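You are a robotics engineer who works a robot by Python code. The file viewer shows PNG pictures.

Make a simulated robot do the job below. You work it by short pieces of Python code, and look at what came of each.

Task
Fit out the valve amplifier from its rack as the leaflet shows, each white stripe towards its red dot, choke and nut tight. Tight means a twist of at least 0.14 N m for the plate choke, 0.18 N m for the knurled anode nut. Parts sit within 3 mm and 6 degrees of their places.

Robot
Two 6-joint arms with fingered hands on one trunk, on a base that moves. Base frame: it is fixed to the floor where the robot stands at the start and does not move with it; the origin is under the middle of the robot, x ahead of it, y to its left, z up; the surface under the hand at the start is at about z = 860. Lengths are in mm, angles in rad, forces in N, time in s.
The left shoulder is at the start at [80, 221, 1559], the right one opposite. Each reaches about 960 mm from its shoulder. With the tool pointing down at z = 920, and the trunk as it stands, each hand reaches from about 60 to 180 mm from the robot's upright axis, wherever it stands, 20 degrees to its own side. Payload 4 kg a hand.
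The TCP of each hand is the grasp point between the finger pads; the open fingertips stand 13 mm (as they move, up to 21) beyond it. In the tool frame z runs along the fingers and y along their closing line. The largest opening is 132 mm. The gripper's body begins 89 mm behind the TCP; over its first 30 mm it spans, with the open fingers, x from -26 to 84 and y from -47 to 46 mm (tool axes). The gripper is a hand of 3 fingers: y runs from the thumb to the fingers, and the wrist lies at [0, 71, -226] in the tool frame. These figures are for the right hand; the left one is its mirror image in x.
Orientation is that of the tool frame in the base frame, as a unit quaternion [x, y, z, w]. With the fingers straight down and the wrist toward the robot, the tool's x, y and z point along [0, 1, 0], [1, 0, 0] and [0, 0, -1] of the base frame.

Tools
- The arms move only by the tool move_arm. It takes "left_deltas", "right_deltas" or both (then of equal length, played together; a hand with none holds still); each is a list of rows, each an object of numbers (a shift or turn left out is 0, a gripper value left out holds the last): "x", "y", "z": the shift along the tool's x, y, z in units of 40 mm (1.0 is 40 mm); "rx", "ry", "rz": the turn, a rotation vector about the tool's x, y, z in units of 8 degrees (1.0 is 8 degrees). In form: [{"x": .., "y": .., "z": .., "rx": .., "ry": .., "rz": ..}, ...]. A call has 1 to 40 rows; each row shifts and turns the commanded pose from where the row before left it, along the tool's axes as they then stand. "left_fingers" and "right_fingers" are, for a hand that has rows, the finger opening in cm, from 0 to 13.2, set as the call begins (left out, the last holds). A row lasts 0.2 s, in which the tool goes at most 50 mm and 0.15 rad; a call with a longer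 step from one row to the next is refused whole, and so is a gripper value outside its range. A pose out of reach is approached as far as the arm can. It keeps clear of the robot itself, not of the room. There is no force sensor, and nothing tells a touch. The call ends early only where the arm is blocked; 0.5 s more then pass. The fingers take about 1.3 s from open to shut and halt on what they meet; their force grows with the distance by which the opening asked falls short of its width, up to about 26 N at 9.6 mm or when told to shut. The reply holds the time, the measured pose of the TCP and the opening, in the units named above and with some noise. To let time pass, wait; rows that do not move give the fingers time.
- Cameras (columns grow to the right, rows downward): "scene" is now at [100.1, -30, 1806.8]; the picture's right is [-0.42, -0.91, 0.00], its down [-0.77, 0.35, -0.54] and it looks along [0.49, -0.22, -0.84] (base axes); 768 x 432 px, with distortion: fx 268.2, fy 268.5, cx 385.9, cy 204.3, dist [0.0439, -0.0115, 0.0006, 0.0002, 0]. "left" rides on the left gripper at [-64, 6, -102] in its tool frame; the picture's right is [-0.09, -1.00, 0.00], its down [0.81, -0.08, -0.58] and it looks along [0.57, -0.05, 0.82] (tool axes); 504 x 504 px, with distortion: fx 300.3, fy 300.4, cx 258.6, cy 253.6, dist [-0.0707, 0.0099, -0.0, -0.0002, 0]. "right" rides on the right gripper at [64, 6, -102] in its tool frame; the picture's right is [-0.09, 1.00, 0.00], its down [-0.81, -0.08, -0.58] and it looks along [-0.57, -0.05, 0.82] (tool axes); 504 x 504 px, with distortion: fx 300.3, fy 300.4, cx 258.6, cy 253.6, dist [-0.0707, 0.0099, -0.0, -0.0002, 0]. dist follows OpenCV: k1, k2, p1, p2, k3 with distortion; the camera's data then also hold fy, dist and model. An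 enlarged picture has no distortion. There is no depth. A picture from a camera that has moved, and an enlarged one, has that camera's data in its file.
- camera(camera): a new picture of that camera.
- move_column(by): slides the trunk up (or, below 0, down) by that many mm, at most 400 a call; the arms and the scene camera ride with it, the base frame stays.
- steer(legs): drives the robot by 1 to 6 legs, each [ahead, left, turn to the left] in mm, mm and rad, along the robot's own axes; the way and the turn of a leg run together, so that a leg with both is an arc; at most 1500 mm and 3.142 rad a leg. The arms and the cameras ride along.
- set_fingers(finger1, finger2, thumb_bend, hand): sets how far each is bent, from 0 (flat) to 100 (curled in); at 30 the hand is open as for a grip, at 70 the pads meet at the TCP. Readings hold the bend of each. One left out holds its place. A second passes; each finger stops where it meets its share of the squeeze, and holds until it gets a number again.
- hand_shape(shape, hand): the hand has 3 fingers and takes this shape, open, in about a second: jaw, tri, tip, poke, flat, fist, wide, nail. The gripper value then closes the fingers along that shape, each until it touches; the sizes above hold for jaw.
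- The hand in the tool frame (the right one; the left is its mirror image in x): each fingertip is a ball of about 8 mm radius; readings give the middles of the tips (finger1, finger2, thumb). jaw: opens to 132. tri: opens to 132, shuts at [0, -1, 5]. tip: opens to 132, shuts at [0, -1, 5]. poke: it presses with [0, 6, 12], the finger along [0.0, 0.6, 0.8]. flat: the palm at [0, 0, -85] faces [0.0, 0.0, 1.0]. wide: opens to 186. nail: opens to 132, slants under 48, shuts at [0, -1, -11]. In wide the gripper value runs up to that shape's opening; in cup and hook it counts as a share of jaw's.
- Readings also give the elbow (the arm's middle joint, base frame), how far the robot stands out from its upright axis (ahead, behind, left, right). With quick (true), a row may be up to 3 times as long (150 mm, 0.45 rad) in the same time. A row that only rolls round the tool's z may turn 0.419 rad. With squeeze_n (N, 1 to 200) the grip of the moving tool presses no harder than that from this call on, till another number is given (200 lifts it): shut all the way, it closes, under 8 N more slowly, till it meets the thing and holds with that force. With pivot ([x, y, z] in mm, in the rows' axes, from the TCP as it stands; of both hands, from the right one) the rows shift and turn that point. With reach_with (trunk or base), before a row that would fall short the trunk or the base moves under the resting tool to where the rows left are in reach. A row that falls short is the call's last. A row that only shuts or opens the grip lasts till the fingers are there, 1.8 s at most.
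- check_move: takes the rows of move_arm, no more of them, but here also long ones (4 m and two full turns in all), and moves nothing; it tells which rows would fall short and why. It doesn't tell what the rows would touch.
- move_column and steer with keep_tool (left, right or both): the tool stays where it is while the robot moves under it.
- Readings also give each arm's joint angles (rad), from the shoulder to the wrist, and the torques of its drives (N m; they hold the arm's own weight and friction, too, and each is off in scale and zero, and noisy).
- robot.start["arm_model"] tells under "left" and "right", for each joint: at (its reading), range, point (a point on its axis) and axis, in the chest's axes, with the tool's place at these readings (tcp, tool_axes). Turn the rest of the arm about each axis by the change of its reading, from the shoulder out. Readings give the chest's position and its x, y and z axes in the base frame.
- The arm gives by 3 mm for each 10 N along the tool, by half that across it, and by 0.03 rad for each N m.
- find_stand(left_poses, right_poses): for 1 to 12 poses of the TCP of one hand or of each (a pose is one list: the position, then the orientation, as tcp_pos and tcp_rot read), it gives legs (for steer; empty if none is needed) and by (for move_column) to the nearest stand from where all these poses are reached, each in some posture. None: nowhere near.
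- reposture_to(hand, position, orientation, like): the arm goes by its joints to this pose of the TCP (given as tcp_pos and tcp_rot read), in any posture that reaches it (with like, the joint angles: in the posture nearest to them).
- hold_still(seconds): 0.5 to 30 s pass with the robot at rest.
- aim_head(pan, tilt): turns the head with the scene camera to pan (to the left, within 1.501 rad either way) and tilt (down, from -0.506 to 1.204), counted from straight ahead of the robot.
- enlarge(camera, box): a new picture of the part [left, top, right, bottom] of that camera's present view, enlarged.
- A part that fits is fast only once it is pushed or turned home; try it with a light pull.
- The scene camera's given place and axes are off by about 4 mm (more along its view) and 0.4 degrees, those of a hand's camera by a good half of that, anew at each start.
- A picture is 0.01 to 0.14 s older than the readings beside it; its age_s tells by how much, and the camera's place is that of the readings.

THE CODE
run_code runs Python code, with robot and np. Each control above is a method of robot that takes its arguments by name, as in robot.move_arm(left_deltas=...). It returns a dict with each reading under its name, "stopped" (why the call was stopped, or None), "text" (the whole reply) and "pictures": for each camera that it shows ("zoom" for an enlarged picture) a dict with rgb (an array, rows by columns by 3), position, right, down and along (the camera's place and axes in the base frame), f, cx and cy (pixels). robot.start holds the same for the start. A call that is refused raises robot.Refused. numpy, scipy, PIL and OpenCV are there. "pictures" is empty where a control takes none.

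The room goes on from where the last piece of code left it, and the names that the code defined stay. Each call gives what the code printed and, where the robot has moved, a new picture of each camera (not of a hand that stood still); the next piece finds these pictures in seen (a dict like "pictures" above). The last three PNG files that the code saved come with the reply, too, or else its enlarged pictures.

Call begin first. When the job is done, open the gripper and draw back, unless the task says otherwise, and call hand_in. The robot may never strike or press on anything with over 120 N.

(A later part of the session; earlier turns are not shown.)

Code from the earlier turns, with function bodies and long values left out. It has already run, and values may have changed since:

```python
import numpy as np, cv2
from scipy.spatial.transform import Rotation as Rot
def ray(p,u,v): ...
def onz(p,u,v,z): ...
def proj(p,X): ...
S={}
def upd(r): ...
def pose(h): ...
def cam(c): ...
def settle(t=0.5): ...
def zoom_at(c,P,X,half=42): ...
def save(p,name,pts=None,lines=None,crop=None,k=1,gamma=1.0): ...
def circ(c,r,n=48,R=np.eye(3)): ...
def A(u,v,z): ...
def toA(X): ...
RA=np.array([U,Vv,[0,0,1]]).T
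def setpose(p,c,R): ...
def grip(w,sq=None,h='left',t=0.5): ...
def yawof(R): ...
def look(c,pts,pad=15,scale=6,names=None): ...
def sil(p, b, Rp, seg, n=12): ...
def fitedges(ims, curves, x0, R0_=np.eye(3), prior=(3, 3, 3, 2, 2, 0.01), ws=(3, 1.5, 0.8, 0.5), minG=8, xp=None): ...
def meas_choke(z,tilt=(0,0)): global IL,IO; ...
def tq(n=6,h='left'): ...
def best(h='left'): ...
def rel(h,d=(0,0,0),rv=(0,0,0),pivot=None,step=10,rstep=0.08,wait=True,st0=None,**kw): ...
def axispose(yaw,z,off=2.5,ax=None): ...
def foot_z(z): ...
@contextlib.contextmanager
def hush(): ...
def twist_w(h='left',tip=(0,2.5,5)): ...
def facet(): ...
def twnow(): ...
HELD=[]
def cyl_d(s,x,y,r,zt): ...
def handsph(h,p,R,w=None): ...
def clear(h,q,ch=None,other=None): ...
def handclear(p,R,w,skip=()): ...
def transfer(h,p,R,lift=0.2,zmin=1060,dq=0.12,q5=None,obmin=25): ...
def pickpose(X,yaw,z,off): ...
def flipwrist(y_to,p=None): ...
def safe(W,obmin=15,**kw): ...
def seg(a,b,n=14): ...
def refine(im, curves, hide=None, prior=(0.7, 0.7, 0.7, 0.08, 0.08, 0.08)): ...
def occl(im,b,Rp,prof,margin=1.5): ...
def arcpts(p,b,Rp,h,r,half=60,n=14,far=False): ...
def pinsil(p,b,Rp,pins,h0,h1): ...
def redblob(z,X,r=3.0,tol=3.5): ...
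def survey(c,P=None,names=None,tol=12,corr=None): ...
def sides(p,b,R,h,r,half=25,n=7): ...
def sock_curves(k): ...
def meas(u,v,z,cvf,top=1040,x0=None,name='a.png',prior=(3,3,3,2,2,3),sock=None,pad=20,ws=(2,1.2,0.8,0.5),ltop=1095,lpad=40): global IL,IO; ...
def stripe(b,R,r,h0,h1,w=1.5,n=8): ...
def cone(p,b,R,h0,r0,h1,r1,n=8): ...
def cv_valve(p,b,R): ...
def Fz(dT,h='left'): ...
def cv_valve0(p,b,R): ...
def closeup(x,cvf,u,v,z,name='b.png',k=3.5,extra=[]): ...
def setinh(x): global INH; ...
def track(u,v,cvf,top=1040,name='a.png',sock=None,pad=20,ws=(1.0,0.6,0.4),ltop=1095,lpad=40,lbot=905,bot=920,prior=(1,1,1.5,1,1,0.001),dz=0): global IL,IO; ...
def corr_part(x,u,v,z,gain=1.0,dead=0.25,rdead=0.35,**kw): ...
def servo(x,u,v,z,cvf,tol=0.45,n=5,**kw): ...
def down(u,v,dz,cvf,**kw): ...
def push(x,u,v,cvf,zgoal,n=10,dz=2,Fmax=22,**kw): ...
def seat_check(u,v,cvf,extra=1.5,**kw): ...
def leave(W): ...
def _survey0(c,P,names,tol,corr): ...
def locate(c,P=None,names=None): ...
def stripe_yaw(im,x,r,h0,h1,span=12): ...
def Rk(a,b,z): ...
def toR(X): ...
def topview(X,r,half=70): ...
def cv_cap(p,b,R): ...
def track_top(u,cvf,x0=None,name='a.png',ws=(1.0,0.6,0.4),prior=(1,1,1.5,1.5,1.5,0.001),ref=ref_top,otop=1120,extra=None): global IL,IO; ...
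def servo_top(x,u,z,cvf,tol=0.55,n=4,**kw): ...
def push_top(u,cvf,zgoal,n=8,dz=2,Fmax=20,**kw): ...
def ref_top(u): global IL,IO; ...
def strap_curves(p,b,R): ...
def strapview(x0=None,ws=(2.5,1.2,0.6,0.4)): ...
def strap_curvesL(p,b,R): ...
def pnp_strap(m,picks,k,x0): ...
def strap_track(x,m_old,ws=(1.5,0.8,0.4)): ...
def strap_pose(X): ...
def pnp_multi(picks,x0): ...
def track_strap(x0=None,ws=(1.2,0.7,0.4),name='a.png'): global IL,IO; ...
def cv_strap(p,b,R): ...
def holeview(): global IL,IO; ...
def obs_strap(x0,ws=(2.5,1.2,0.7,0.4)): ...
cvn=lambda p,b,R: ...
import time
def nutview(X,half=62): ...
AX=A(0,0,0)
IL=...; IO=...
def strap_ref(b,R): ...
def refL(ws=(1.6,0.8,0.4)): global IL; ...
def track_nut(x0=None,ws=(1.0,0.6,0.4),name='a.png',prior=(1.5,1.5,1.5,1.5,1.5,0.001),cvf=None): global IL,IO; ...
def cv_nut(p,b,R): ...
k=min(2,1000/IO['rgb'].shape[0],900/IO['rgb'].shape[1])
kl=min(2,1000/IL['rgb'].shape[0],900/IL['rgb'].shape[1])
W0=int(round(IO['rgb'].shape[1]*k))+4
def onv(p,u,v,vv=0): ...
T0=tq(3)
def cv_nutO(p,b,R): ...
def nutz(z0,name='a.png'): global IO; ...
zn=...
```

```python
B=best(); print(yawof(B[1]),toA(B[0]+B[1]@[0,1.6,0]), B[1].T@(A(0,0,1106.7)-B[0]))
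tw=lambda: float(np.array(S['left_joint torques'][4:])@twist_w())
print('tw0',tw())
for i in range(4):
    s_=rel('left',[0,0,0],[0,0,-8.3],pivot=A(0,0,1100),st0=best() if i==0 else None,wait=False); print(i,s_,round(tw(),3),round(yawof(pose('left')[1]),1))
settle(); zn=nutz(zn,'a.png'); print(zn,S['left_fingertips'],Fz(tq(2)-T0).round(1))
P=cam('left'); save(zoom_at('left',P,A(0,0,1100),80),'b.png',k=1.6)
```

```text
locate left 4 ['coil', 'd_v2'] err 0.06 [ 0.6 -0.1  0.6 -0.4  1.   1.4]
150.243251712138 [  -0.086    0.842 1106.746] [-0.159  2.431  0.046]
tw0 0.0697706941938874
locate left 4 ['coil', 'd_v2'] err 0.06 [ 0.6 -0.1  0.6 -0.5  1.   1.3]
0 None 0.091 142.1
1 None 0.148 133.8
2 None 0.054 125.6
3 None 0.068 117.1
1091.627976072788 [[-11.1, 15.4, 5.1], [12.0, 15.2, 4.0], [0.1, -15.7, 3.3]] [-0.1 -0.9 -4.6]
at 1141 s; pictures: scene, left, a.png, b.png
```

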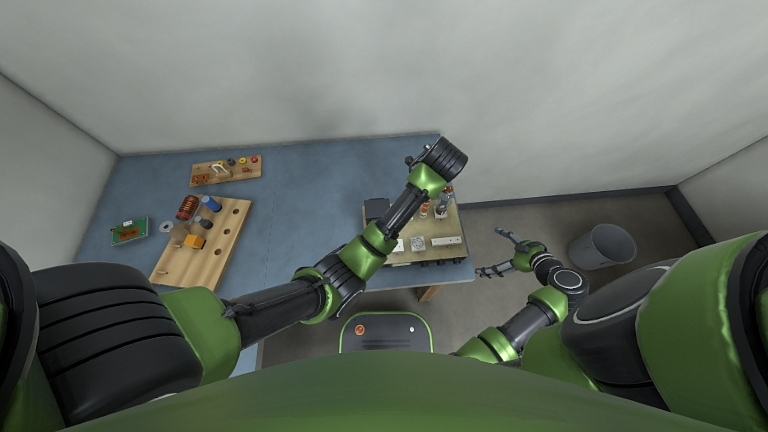

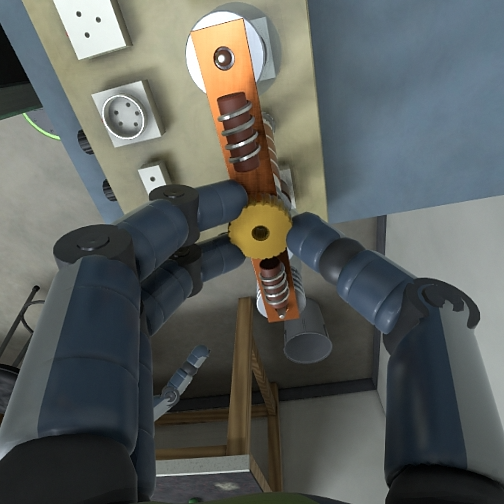

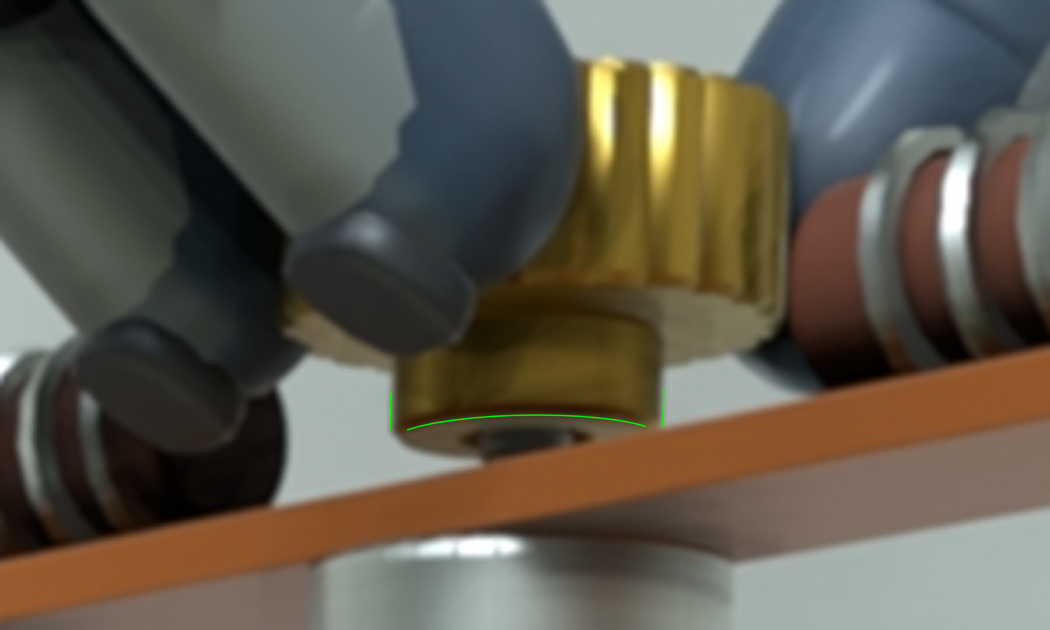

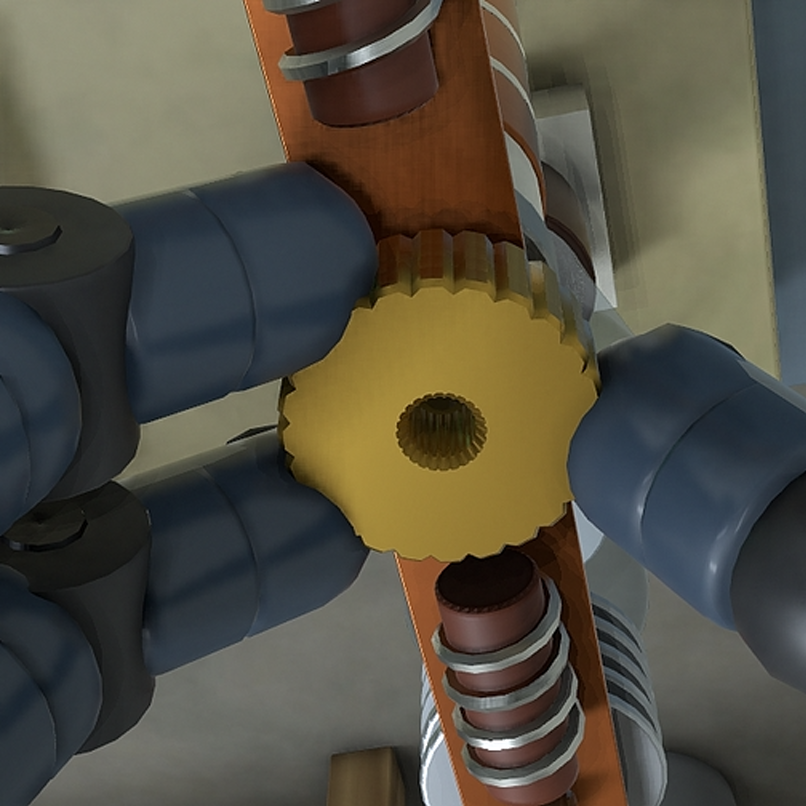

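```python
def nstroke(zt,y0=151,y1=116,sq=12,dz=-0.8,off=2.3,openw=29,release=True,nst=1):
    with hush():
        B=best(); cur=yawof(B[1])%360; p1,R1=axispose(y0,zt,off)
        # turn back about the stud, mending the pose on the way
        dR=Rot.from_matrix(R1@B[1].T).as_rotvec(); pv=B[0]+B[1]@[0,off,0]
        rel('left',np.r_[AX[:2],zt]-pv,np.degrees(dR),pivot=pv,st0=B,rstep=0.14)
        grip(0,sq=sq,t=0.5); f0=S['left_grip_width']; B=best(); e=toA(B[0]+B[1]@[0,off,0]); tws=[]
        for i in range(nst):
            s_=rel('left',[0,0,dz/nst],[0,0,(y1-y0)/nst],pivot=np.r_[AX[:2],zt],st0=B if i==0 else None,rstep=0.08,wait=False); tws.append(round(tw(),2))
        settle(); tws.append(round(tw(),2)); f1=S['left_fingertips']; yy=yawof(pose('left')[1])
        if release: grip(openw)
    print('stroke at',e.round(1),'w',f0,'->',f1,s_,'tw',tws,'yaw %.1f'%yy); return tws
rel('left',[0,0,1.2]); grip(29); HELD[:]=[]
t0=time.time()
for i in range(3):
    nstroke(1107.2)
    zn=nutz(zn,'a.png'); print('  z',round(zn,2))
print(time.time()-t0)
P=cam('left'); save(zoom_at('left',P,A(0,0,1100),80),'b.png',k=1.6)
```

```text
grip 28.5 [[-12.0, 21.7, 6.0], [12.1, 23.3, 5.8], [0.2, -25.0, 3.8]] [61.0, 61.0, 61.0]
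stroke at [   0.     0.6 1107. ] w 19.5 -> [[-12.8, 16.1, 5.3], [12.2, 15.8, 5.0], [-0.2, -16.8, 2.5]] None tw [0.12, 0.01] yaw 115.9
  z 1091.56
stroke at [   1.     0.5 1107.6] w 16.7 -> [[-11.4, 18.5, 6.1], [11.7, 15.4, 5.1], [-0.3, -16.0, 3.8]] None tw [0.16, 0.07] yaw 115.9
  z 1091.5
stroke at [   0.6    0.5 1107.2] w 16.8 -> [[-11.9, 16.6, 5.0], [12.2, 14.7, 4.7], [-0.1, -15.7, 4.0]] None tw [0.11, 0.07] yaw 116.1
  z 1091.42
87.66246509552002
at 1168 s; pictures: scene, left, a.png, b.png
```

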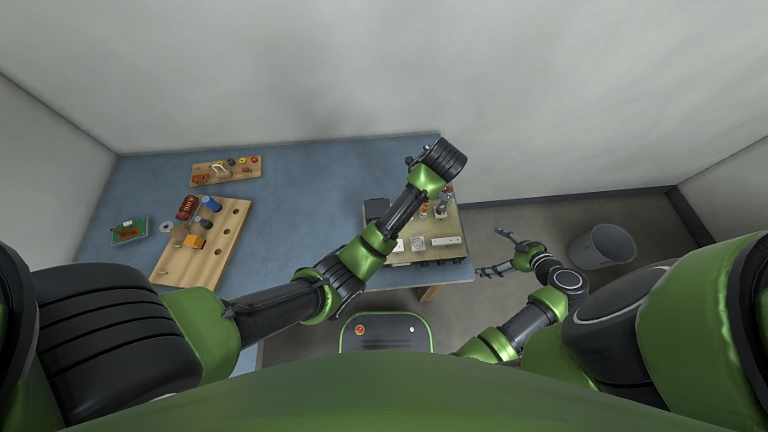

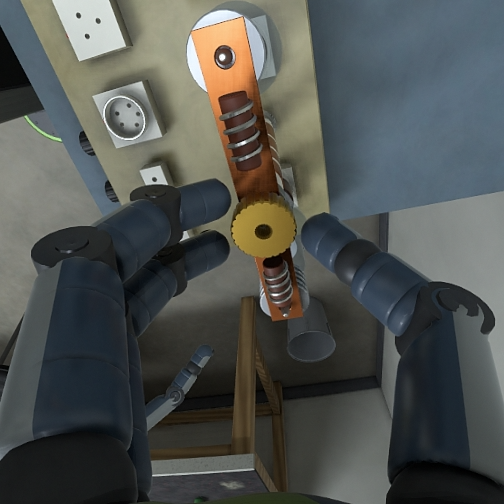

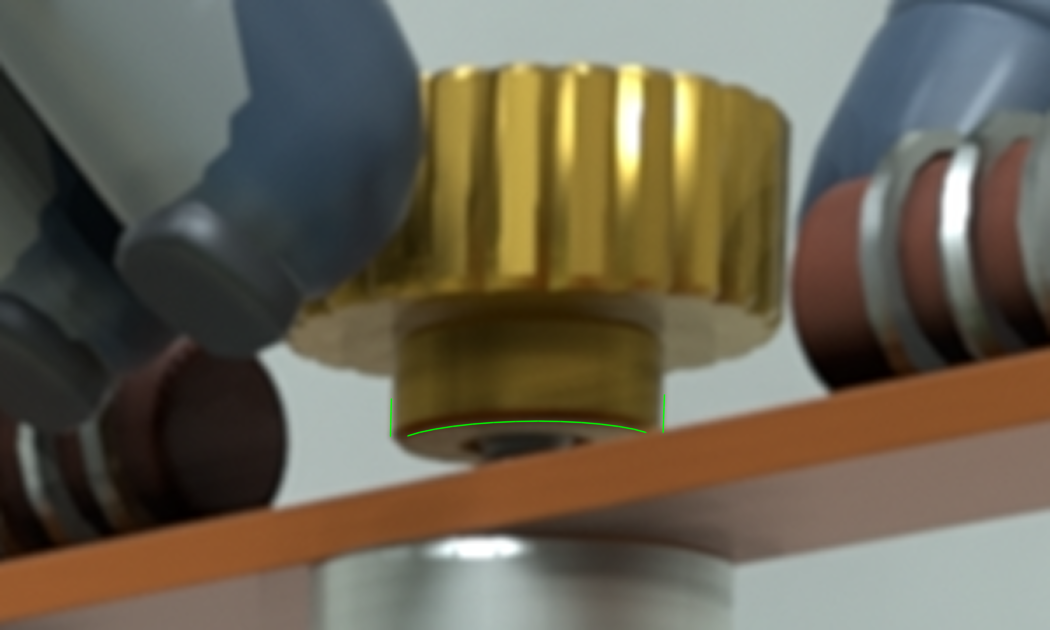

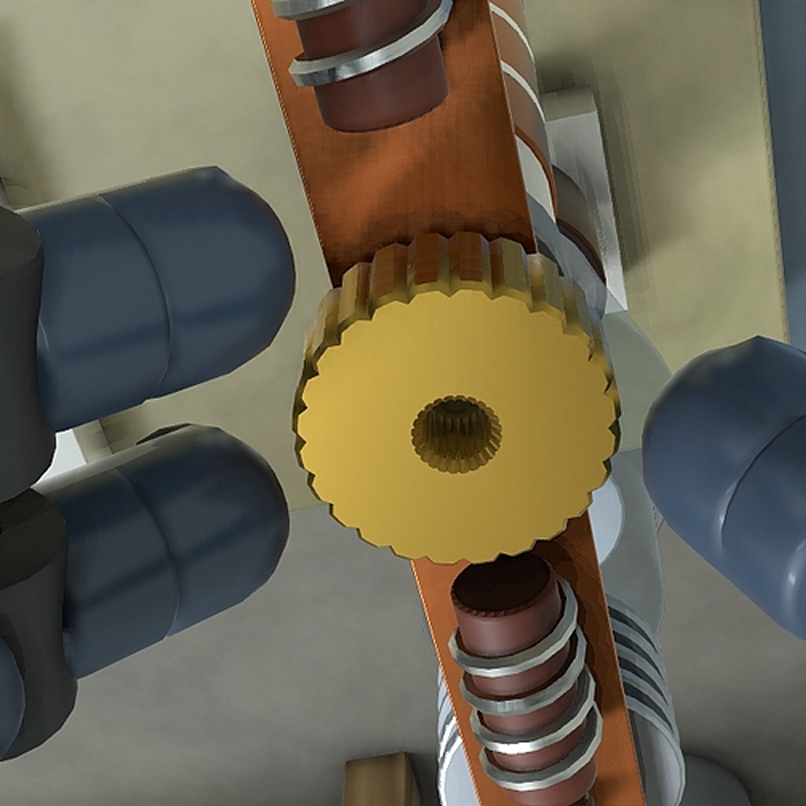

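```python
def nbatch(n,**kw):
    global zn
    for i in range(n):
        t_=nstroke(zn+15.7,**kw); zo=zn; zn=nutz(zn-0.07,'a.png'); print('  z',round(zn,2),round(zn-zo,2))
        if t_[-1]>0.2: break
    P=cam('left'); save(zoom_at('left',P,A(0,0,1100),80),'b.png',k=1.2)
nbatch(8,y0=152,y1=115)
```

```text
stroke at [   0.1    0.4 1107.2] w 18.2 -> [[-12.2, 16.6, 5.3], [11.7, 16.1, 5.0], [0.4, -15.0, 4.5]] None tw [0.08, -0.0] yaw 115.1
  z 1091.34 -0.08
stroke at [  -0.2    0.1 1108.3] w 17.7 -> [[-11.7, 16.1, 4.6], [12.8, 15.3, 5.2], [-0.3, -16.6, 4.0]] None tw [0.15, 0.05] yaw 115.1
  z 1091.26 -0.08
stroke at [   0.9    0.6 1106.9] w 17.7 -> [[-13.0, 18.2, 4.6], [11.9, 14.7, 4.7], [0.2, -16.5, 4.1]] None tw [0.06, 0.04] yaw 114.8
  z 1091.19 -0.07
stroke at [  -0.1    0.1 1106.9] w 18.4 -> [[-12.0, 16.7, 4.8], [11.8, 15.3, 5.3], [0.1, -15.8, 3.4]] None tw [0.16, 0.02] yaw 115.0
  z 1091.12 -0.07
stroke at [   0.1    0.3 1105.9] w 19.2 -> [[-12.0, 15.6, 4.9], [13.2, 14.6, 5.1], [-0.2, -16.3, 3.5]] None tw [0.21, 0.03] yaw 115.4
  z 1091.01 -0.1
stroke at [   0.1    1.  1105.7] w 17.2 -> [[-12.1, 16.1, 5.3], [12.1, 15.8, 5.1], [-0.7, -15.7, 3.1]] None tw [0.19, -0.02] yaw 115.1
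  z 1090.94 -0.08
stroke at [   0.2   -0.3 1106.2] w 18.9 -> [[-12.3, 15.3, 5.0], [12.0, 15.6, 5.0], [0.3, -16.9, 3.2]] None tw [0.13, -0.01] yaw 115.0
  z 1090.87 -0.07
stroke at [   0.1   -0.1 1105.1] w 18.3 -> [[-11.8, 16.5, 5.5], [12.4, 15.1, 5.5], [-0.3, -18.6, 4.0]] None tw [0.12, -0.04] yaw 114.8
  z 1090.8 -0.06
at 1236 s; pictures: scene, a.png, b.png
```

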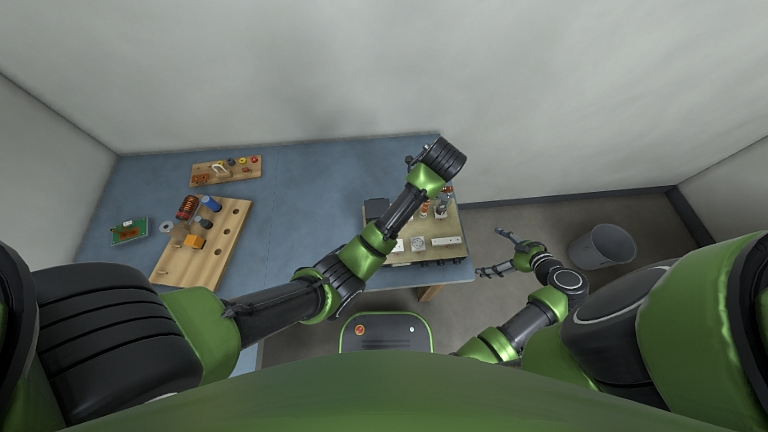

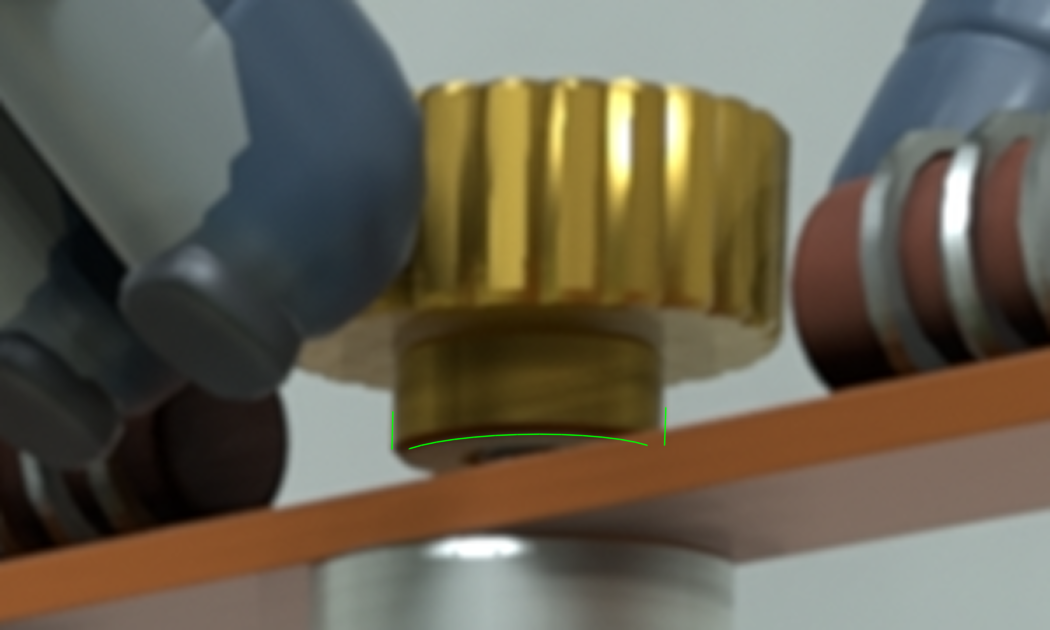

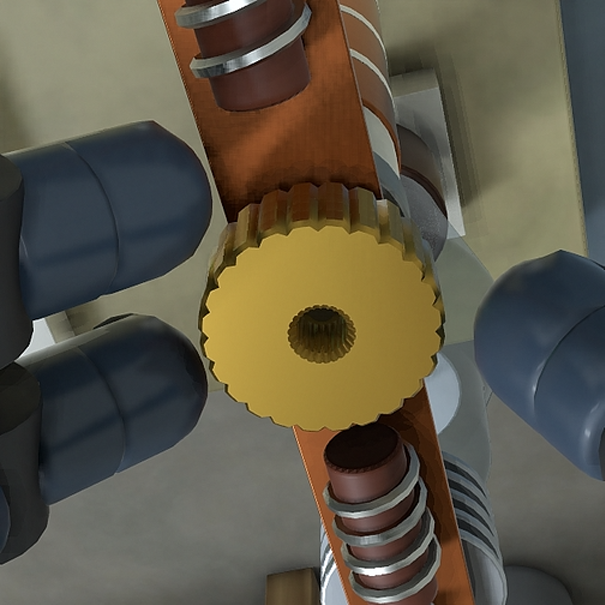

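```python
def nbatch(n,hz=16.2,**kw):
    global zn
    for i in range(n):
        t_=nstroke(zn+hz,**kw); zo=zn; zn=nutz(zn-0.07,'a.png'); print('  z',round(zn,2),round(zn-zo,2))
        if t_[-1]>0.15 or t_[0]>0.27: break
    P=cam('left'); save(zoom_at('left',P,A(0,0,1100),80),'b.png',k=1.2)
nbatch(12,y0=152,y1=115,dz=-0.3)
```

```text
stroke at [   0.6   -0.2 1105.8] w 17.6 -> [[-11.8, 15.8, 5.0], [11.6, 14.5, 5.4], [0.5, -17.4, 3.4]] None tw [0.12, 0.14] yaw 115.3
  z 1090.72 -0.09
stroke at [   0.5   -0.8 1105.3] w 17.2 -> [[-12.7, 16.3, 4.7], [12.0, 13.2, 5.1], [-0.2, -16.3, 2.4]] None tw [0.07, 0.01] yaw 114.7
  z 1090.61 -0.11
stroke at [   0.6    0.1 1107. ] w 16.0 -> [[-11.8, 16.1, 5.0], [12.2, 14.1, 5.3], [0.6, -17.0, 4.3]] None tw [0.04, -0.0] yaw 115.2
  z 1090.54 -0.07
stroke at [   0.5   -0.  1106.7] w 18.4 -> [[-12.9, 16.4, 4.9], [11.3, 15.6, 4.9], [0.1, -16.5, 2.9]] None tw [0.1, 0.05] yaw 115.1
  z 1090.44 -0.09
stroke at [   1.1    0.3 1107.8] w 18.4 -> [[-11.7, 17.4, 5.2], [11.6, 13.6, 5.2], [-0.6, -17.7, 3.2]] None tw [0.13, 0.02] yaw 114.7
  z 1090.42 -0.03
stroke at [   0.6   -0.  1107. ] w 17.9 -> [[-11.7, 16.1, 4.9], [12.4, 14.6, 5.3], [0.2, -16.6, 3.1]] None tw [0.07, 0.05] yaw 115.1
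  z 1090.29 -0.13
stroke at [   0.1   -0.4 1107.3] w 16.9 -> [[-12.3, 16.1, 5.5], [11.8, 15.4, 4.3], [-0.1, -16.9, 3.3]] None tw [0.08, -0.0] yaw 115.2
  z 1090.64 0.35
stroke at [  -0.4    0.1 1106.9] w 18.0 -> [[-11.6, 16.1, 5.1], [12.1, 16.4, 5.1], [-1.0, -17.2, 2.5]] None tw [0.15, 0.05] yaw 115.3
  z 1090.2 -0.44
stroke at [  -0.2   -1.4 1107.2] w 18.2 -> [[-11.6, 14.9, 5.5], [11.8, 16.0, 5.0], [0.0, -17.2, 3.2]] None tw [0.09, 0.02] yaw 115.3
  z 1090.65 0.45
stroke at [   0.4    0.1 1106.7] w 17.3 -> [[-12.4, 17.0, 5.3], [12.2, 15.2, 5.0], [-0.2, -17.2, 4.2]] None tw [0.04, 0.06] yaw 114.6
  z 1090.57 -0.08
stroke at [  -0.5    0.4 1107.1] w 16.4 -> [[-11.9, 16.6, 4.3], [11.9, 15.1, 4.6], [0.5, -16.3, 4.2]] None tw [0.11, -0.0] yaw 115.4
  z 1090.52 -0.05
stroke at [   0.1    0.8 1106. ] w 17.6 -> [[-11.5, 16.8, 5.4], [11.6, 15.4, 4.2], [-0.7, -15.4, 3.2]] None tw [0.05, -0.01] yaw 114.7
  z 1090.38 -0.14
at 1338 s; pictures: scene, a.png, b.png
```

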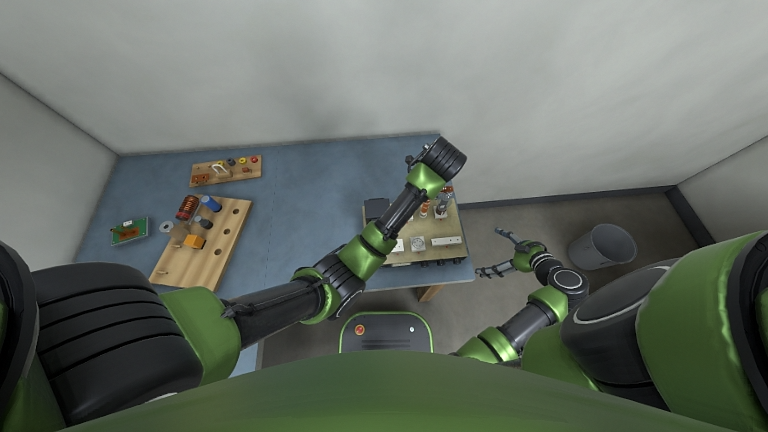

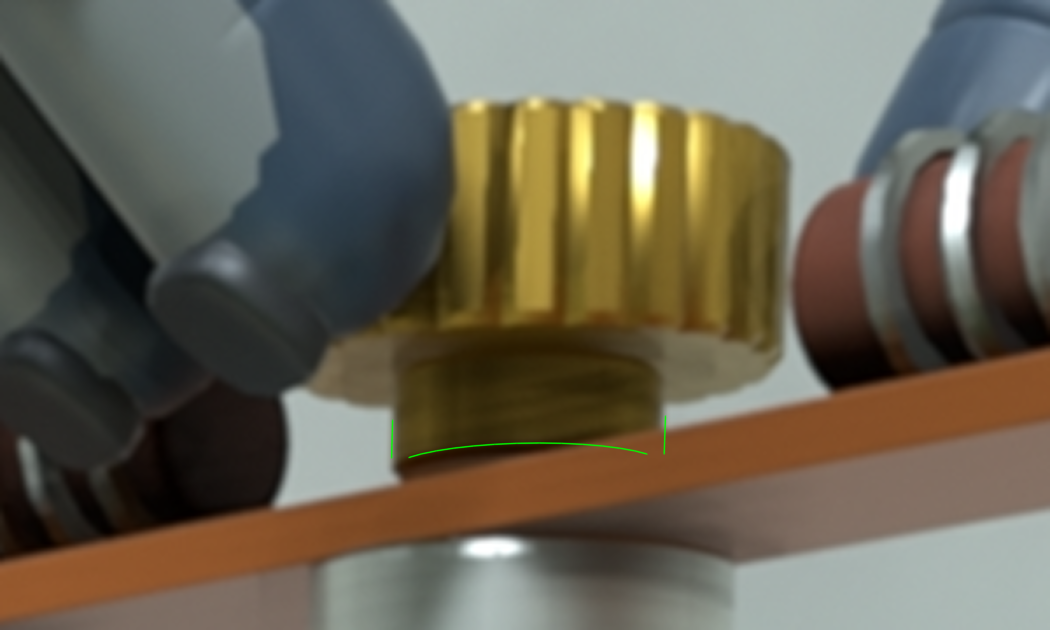

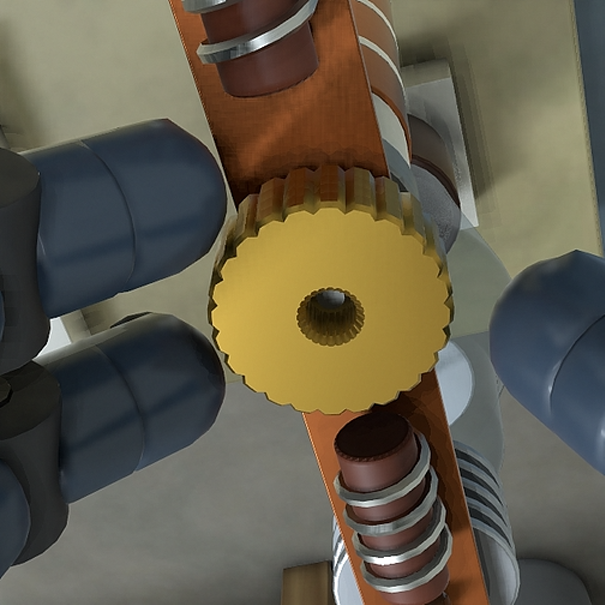

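```python
def cv_nutO(p,b,R):
    a=arcpts(p,b,R,14.7,12.7,60,25); uv=proj(p,a); c=proj(p,b)
    return [*sil(p,b,R,(2.5,3.8,7.0),3),a[uv[:,0]>c[0]-12]]
zn=nutz(1089.75); print(zn)
def nbatch(n,hz=16.2,**kw):
    global zn
    for i in range(n):
        t_=nstroke(zn+hz,**kw); zo=zn; zn=nutz(zn-0.07,'a.png'); print('  z',round(zn,2),round(zn-zo,2))
        if t_[-1]>0.15 or t_[0]>0.25 or zo-zn<0.02: break
    P=cam('left'); save(zoom_at('left',P,A(0,0,1100),80),'b.png',k=1.2)
nbatch(9,y0=152,y1=115,dz=-0.3)
```

```text
1090.298214678552
stroke at [  -0.5   -0.4 1106.3] w 17.7 -> [[-12.0, 15.4, 5.3], [11.5, 16.2, 6.5], [0.1, -17.4, 2.9]] None tw [0.09, 0.04] yaw 115.4
  z 1090.24 -0.06
stroke at [  -0.2    0.  1104.8] w 19.2 -> [[-11.8, 16.9, 4.9], [11.8, 15.6, 5.0], [-0.2, -17.9, 3.7]] None tw [0.14, 0.02] yaw 114.8
  z 1090.15 -0.09
stroke at [   1.1    0.  1107.7] w 17.5 -> [[-12.8, 18.6, 5.5], [12.1, 13.5, 5.7], [0.0, -16.7, 3.6]] None tw [0.14, 0.11] yaw 115.0
  z 1090.09 -0.06
stroke at [   0.9    0.8 1105.5] w 17.1 -> [[-11.9, 16.9, 5.0], [12.3, 15.1, 5.2], [-0.5, -16.6, 3.6]] None tw [0.09, 0.03] yaw 115.2
  z 1090.02 -0.07
stroke at [  -0.8   -0.4 1104.5] w 17.1 -> [[-12.4, 15.0, 5.3], [12.4, 17.3, 5.2], [-0.1, -16.1, 2.7]] None tw [0.11, -0.01] yaw 115.0
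  z 1089.95 -0.07
stroke at [   0.3   -0.1 1105.1] w 19.2 -> [[-12.2, 16.0, 5.6], [12.0, 16.1, 5.4], [-0.3, -17.4, 2.8]] None tw [0.11, 0.02] yaw 115.0
  z 1089.84 -0.11
stroke at [  -0.8    0.1 1105.5] w 18.1 -> [[-12.6, 15.7, 5.2], [12.1, 17.0, 4.4], [0.5, -17.3, 3.7]] None tw [0.14, 0.03] yaw 115.1
  z 1089.75 -0.09
stroke at [   0.7   -0.4 1106.3] w 15.2 -> [[-12.0, 17.1, 6.7], [12.5, 15.1, 5.3], [-0.4, -17.0, 4.1]] None tw [0.11, -0.09] yaw 115.2
  z 1089.7 -0.05
stroke at [   0.2    0.2 1106.3] w 15.3 -> [[-12.0, 17.2, 5.8], [11.8, 15.0, 4.9], [0.1, -16.0, 4.0]] None tw [0.04, 0.04] yaw 114.6
  z 1089.6 -0.1
at 1414 s; pictures: scene, a.png, b.png
```

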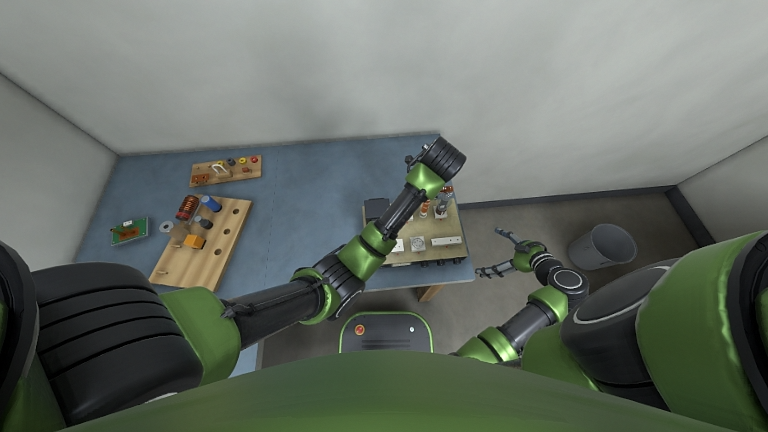

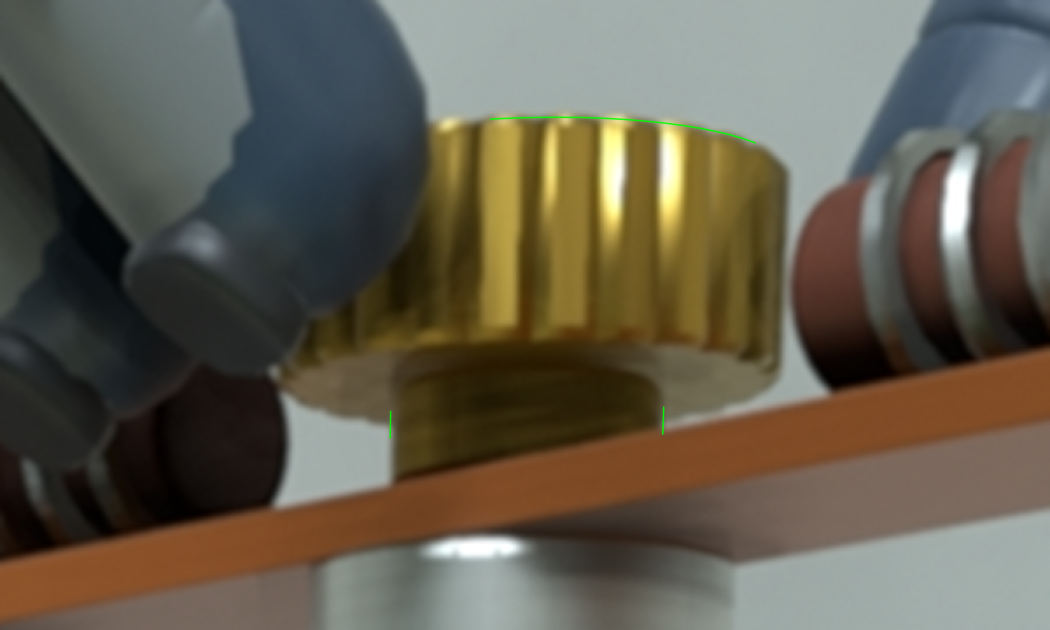

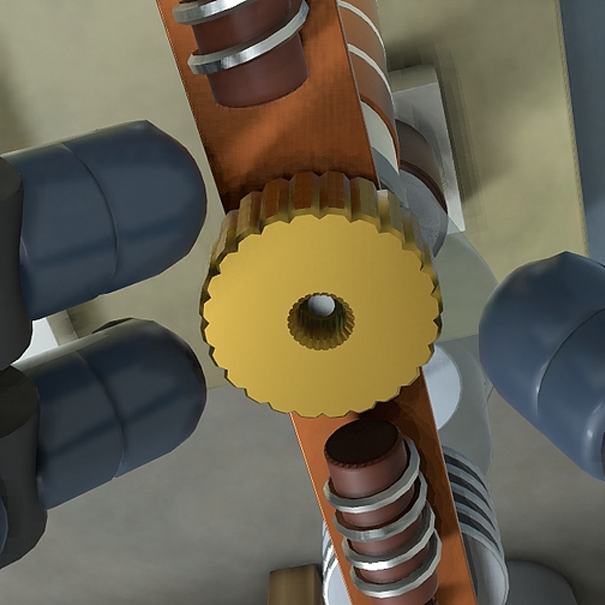

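```python
nbatch(9,y0=152,y1=115,dz=-0.3,hz=15.7)
```

```text
stroke at [   0.5   -0.1 1104.1] w 15.1 -> [[-11.8, 16.5, 5.6], [12.0, 14.9, 4.5], [0.1, -16.9, 4.4]] None tw [0.16, 0.0] yaw 115.2
  z 1089.5 -0.1
stroke at [  -0.3   -0.1 1104.2] w 19.1 -> [[-12.1, 16.5, 5.2], [12.6, 16.1, 3.4], [0.4, -16.8, 3.6]] None tw [0.11, 0.14] yaw 115.0
  z 1089.43 -0.08
stroke at [   0.5    0.8 1106.8] w 16.7 -> [[-12.3, 17.3, 5.4], [11.6, 16.4, 4.7], [0.0, -16.9, 4.9]] None tw [0.14, 0.07] yaw 115.2
  z 1089.32 -0.11
stroke at [   0.8   -0.6 1104.4] w 17.1 -> [[-12.5, 17.4, 5.8], [12.0, 14.4, 5.0], [0.3, -16.1, 3.0]] None tw [0.08, 0.06] yaw 115.1
  z 1089.29 -0.03
stroke at [   0.1    0.7 1104.9] w 18.1 -> [[-12.0, 17.9, 5.1], [11.9, 15.0, 5.1], [-0.1, -15.2, 3.1]] None tw [0.08, 0.0] yaw 115.1
  z 1089.19 -0.09
stroke at [  -0.6   -0.4 1105.5] w 15.9 -> [[-12.3, 15.0, 5.0], [12.4, 16.3, 6.3], [-0.4, -16.9, 4.6]] None tw [0.08, 0.02] yaw 114.7
  z 1089.1 -0.09
stroke at [  -0.3    0.2 1104.6] w 18.1 -> [[-11.7, 15.6, 5.2], [11.8, 16.5, 4.9], [-0.4, -15.6, 3.2]] None tw [0.2, 0.1] yaw 115.3
  z 1089.02 -0.08
stroke at [  -0.8    0.4 1104.8] w 18.3 -> [[-11.6, 15.9, 5.1], [12.3, 16.8, 4.4], [0.0, -17.2, 4.2]] None tw [0.12, 0.08] yaw 114.8
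  z 1089.03 0.01
at 1482 s; pictures: scene, a.png, b.png
```

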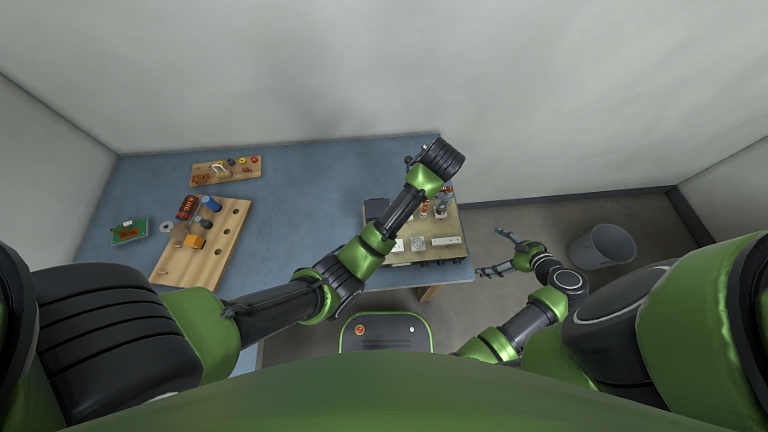

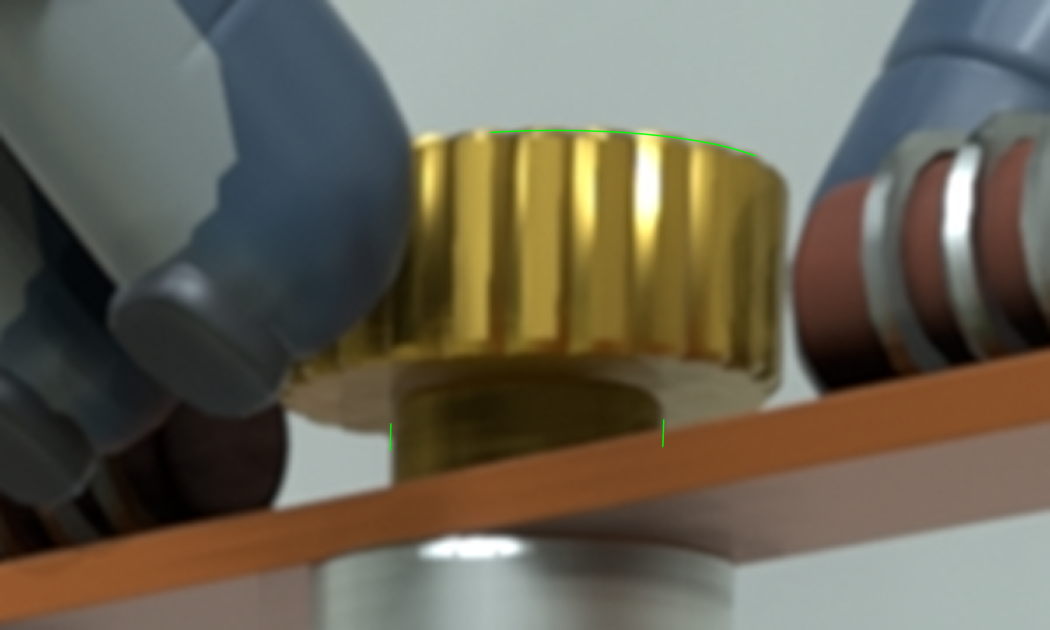

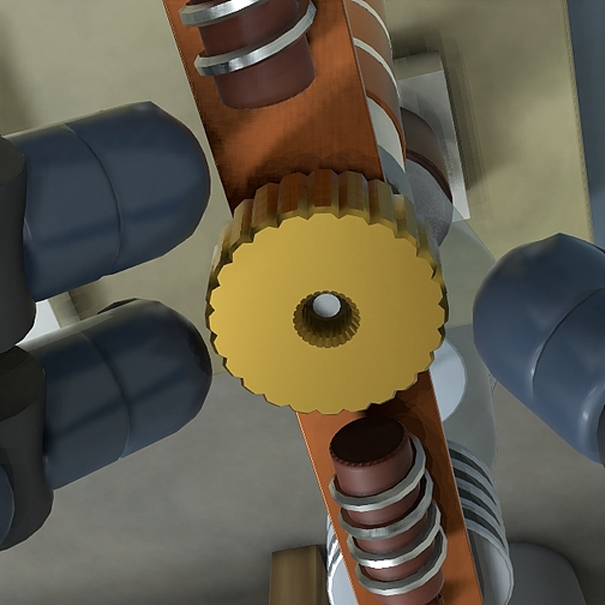

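```python
def nutphase(N=24):
    with hush():
        P,c,R=locate('left'); z=setpose(zoom_at('left',P,A(0,0,1102),55),c,R); z['cam']='left'
        cv=lambda p,b,R:[circ(b,3.65,24)[:-1]]
        x=fitedges([z],cv,np.r_[A(0,0,1104),0,0,0],prior=(2,2,0.01,.001,.001,.001),ws=(1.5,0.8,0.4))
    w=np.arctan2(*(c-x[:3])[1::-1]); a=w+np.radians(np.arange(-22.5,37.5,0.25)); g=z['rgb'].astype(np.float32).mean(2); out=0
    aa,rr=np.meshgrid(a,np.linspace(12.1,12.6,4)); X=x[:3]+np.c_[rr.ravel()*np.cos(aa.ravel()),rr.ravel()*np.sin(aa.ravel()),np.zeros(aa.size)]
    m=proj(z,X).astype(np.float32); pr=cv2.remap(g,m[:,0].reshape(aa.shape),m[:,1].reshape(aa.shape),cv2.INTER_LINEAR).mean(0)
    pr=pr-np.polyval(np.polyfit(a-w,pr,2),a-w); F=(pr*np.exp(1j*N*a)).mean(); ph=np.degrees(np.angle(F))/N
    pts=[x[:3]+12.6*np.array([np.cos(t),np.sin(t),0]) for t in np.radians(ph+np.arange(N)*360/N)]
    save(z,'b.png',pts=np.array(pts),k=1.6); return ph%(360/N),abs(F)
def tighten(sq,y0=152,steps=6,d=6,twmax=0.42):
    zt=1104.8; off=2.3
    with hush():
        B=best(); p1,R1=axispose(y0,zt,off); dR=Rot.from_matrix(R1@B[1].T).as_rotvec(); pv=B[0]+B[1]@[0,off,0]
        rel('left',np.r_[AX[:2],zt]-pv,np.degrees(dR),pivot=pv,st0=B,rstep=0.14)
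        grip(24); grip(0,sq=sq,t=0.8)
    print('start w',S['left_grip_width'],'tw %.2f'%(tq(4)[4:]@twist_w()),'phase',np.round(nutphase(),1))
    for i in range(steps):
        with hush(): B=best()
        rel('left',[0,0,0],[0,0,-d],pivot=np.r_[AX[:2],zt],st0=B,wait=False); t=[tw()]
        for j in range(3): upd(robot.move_arm(left_deltas=[{}])); t.append(tw())
        print(' yaw %.1f'%yawof(pose('left')[1]),'tw',np.round(t,2),'mean %.2f'%np.mean(t),'phase',np.round(nutphase(),1),S['left_fingertips'])
        if np.mean(t)>twmax: break
tighten(18)
```

```text
start w 20.6 tw 0.01 phase [1.9 9.1]
 yaw 146.2 tw [0.16 0.12 0.   0.08] mean 0.09 phase [14.6  5.6] [[-12.6, 17.3, 4.5], [11.8, 14.7, 4.4], [-0.2, -16.2, 2.8]]
 yaw 140.4 tw [0.15 0.05 0.07 0.09] mean 0.09 phase [11.9  4.3] [[-11.8, 16.1, 4.0], [11.9, 14.3, 4.1], [-0.9, -16.6, 3.1]]
 yaw 134.3 tw [0.2  0.11 0.06 0.1 ] mean 0.12 phase [7.1 2.7] [[-11.8, 16.1, 4.0], [11.9, 14.3, 4.1], [-0.1, -15.8, 2.6]]
 yaw 128.4 tw [ 0.16 -0.02  0.01  0.03] mean 0.05 phase [1.6 4.3] [[-11.8, 16.1, 4.0], [11.9, 14.3, 4.1], [-0.1, -15.8, 2.6]]
 yaw 122.6 tw [0.22 0.14 0.02 0.13] mean 0.13 phase [11.7  7.3] [[-11.8, 16.1, 4.0], [11.9, 14.3, 4.1], [-0.1, -15.8, 2.6]]
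 yaw 116.3 tw [0.14 0.09 0.06 0.1 ] mean 0.10 phase [ 6.6 10. ] [[-11.8, 16.1, 4.0], [11.9, 14.3, 4.1], [-0.1, -15.8, 2.6]]
at 1500 s; pictures: scene, left, b.png
```

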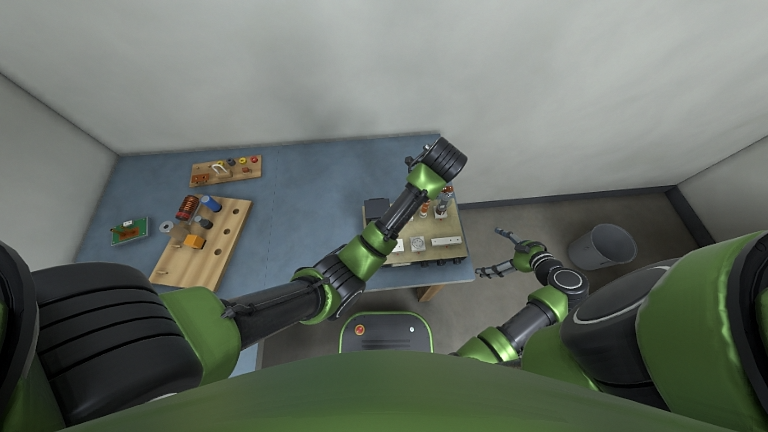

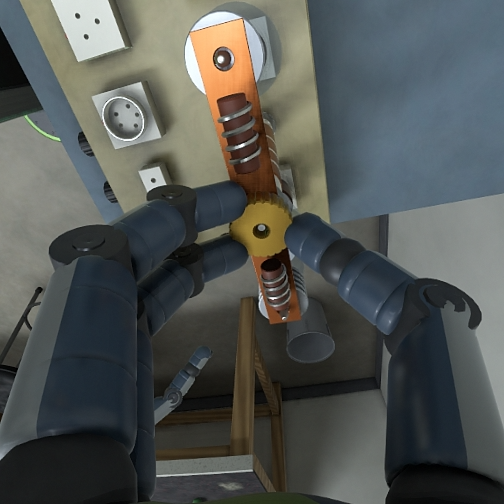

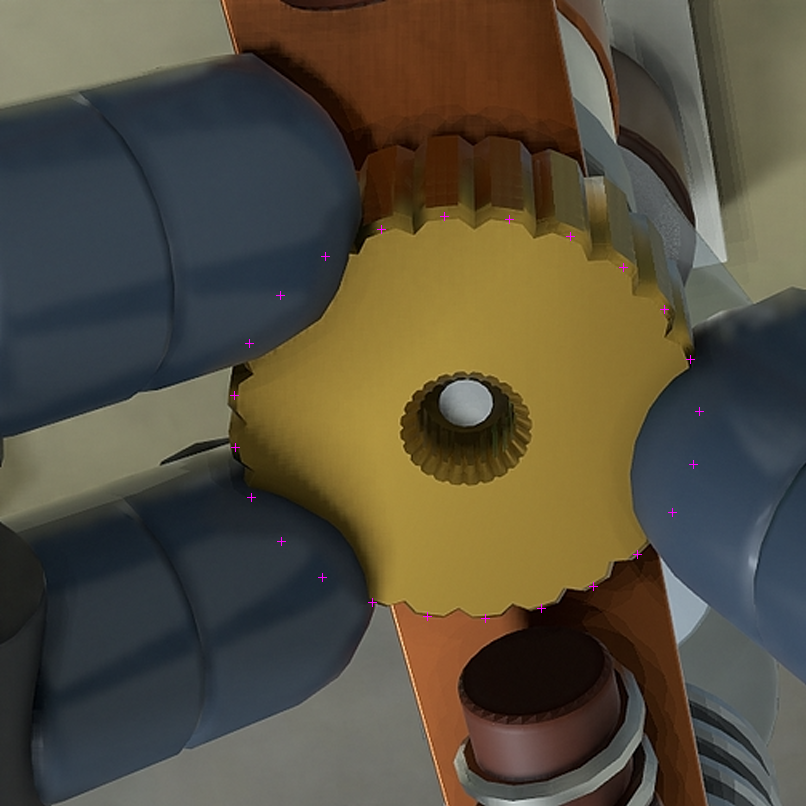

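```python
grip(29); zo=zn; zn=nutz(zn); print(zn,zn-zo)
tighten(18)
grip(29); zo=zn; zn=nutz(zn); print(zn,zn-zo)
```

```text
grip 28.5 [[-13.0, 22.1, 5.7], [12.1, 21.9, 5.4], [0.6, -22.8, 4.7]] [62.0, 61.0, 62.0]
1088.9722570258896 -0.05676748306382251
start w 16.4 tw 0.07 phase [7.3 6.6]
 yaw 146.1 tw [0.17 0.22 0.16 0.16] mean 0.18 phase [3.3 6.5] [[-12.4, 15.9, 4.7], [12.5, 14.6, 5.2], [-0.1, -15.9, 3.1]]
 yaw 140.2 tw [0.06 0.08 0.17 0.15] mean 0.11 phase [12.6  5.2] [[-12.4, 15.9, 4.7], [12.5, 14.6, 5.2], [-0.1, -15.9, 3.1]]
 yaw 134.2 tw [0.21 0.16 0.13 0.12] mean 0.15 phase [6.5 2.5] [[-12.4, 15.9, 4.7], [12.5, 14.6, 5.2], [-0.1, -15.9, 3.1]]
 yaw 127.9 tw [0.21 0.11 0.14 0.12] mean 0.14 phase [0.  3.9] [[-12.4, 15.9, 4.7], [12.5, 14.6, 5.2], [-0.1, -15.9, 3.1]]
 yaw 122.2 tw [0.21 0.2  0.16 0.16] mean 0.18 phase [9.6 6.6] [[-12.4, 15.9, 4.7], [12.5, 14.6, 5.2], [-0.1, -15.9, 3.1]]
 yaw 116.0 tw [0.22 0.26 0.22 0.18] mean 0.22 phase [4.2 9.7] [[-12.4, 15.9, 4.7], [12.5, 14.6, 5.2], [-0.1, -15.9, 3.1]]
grip 29.4 [[-11.9, 22.8, 5.5], [12.1, 23.1, 4.7], [0.2, -24.4, 4.4]] [61.0, 61.0, 61.0]
1088.9369565820866 -0.03530044380295294
at 1523 s; pictures: scene, left, b.png, a.png
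```

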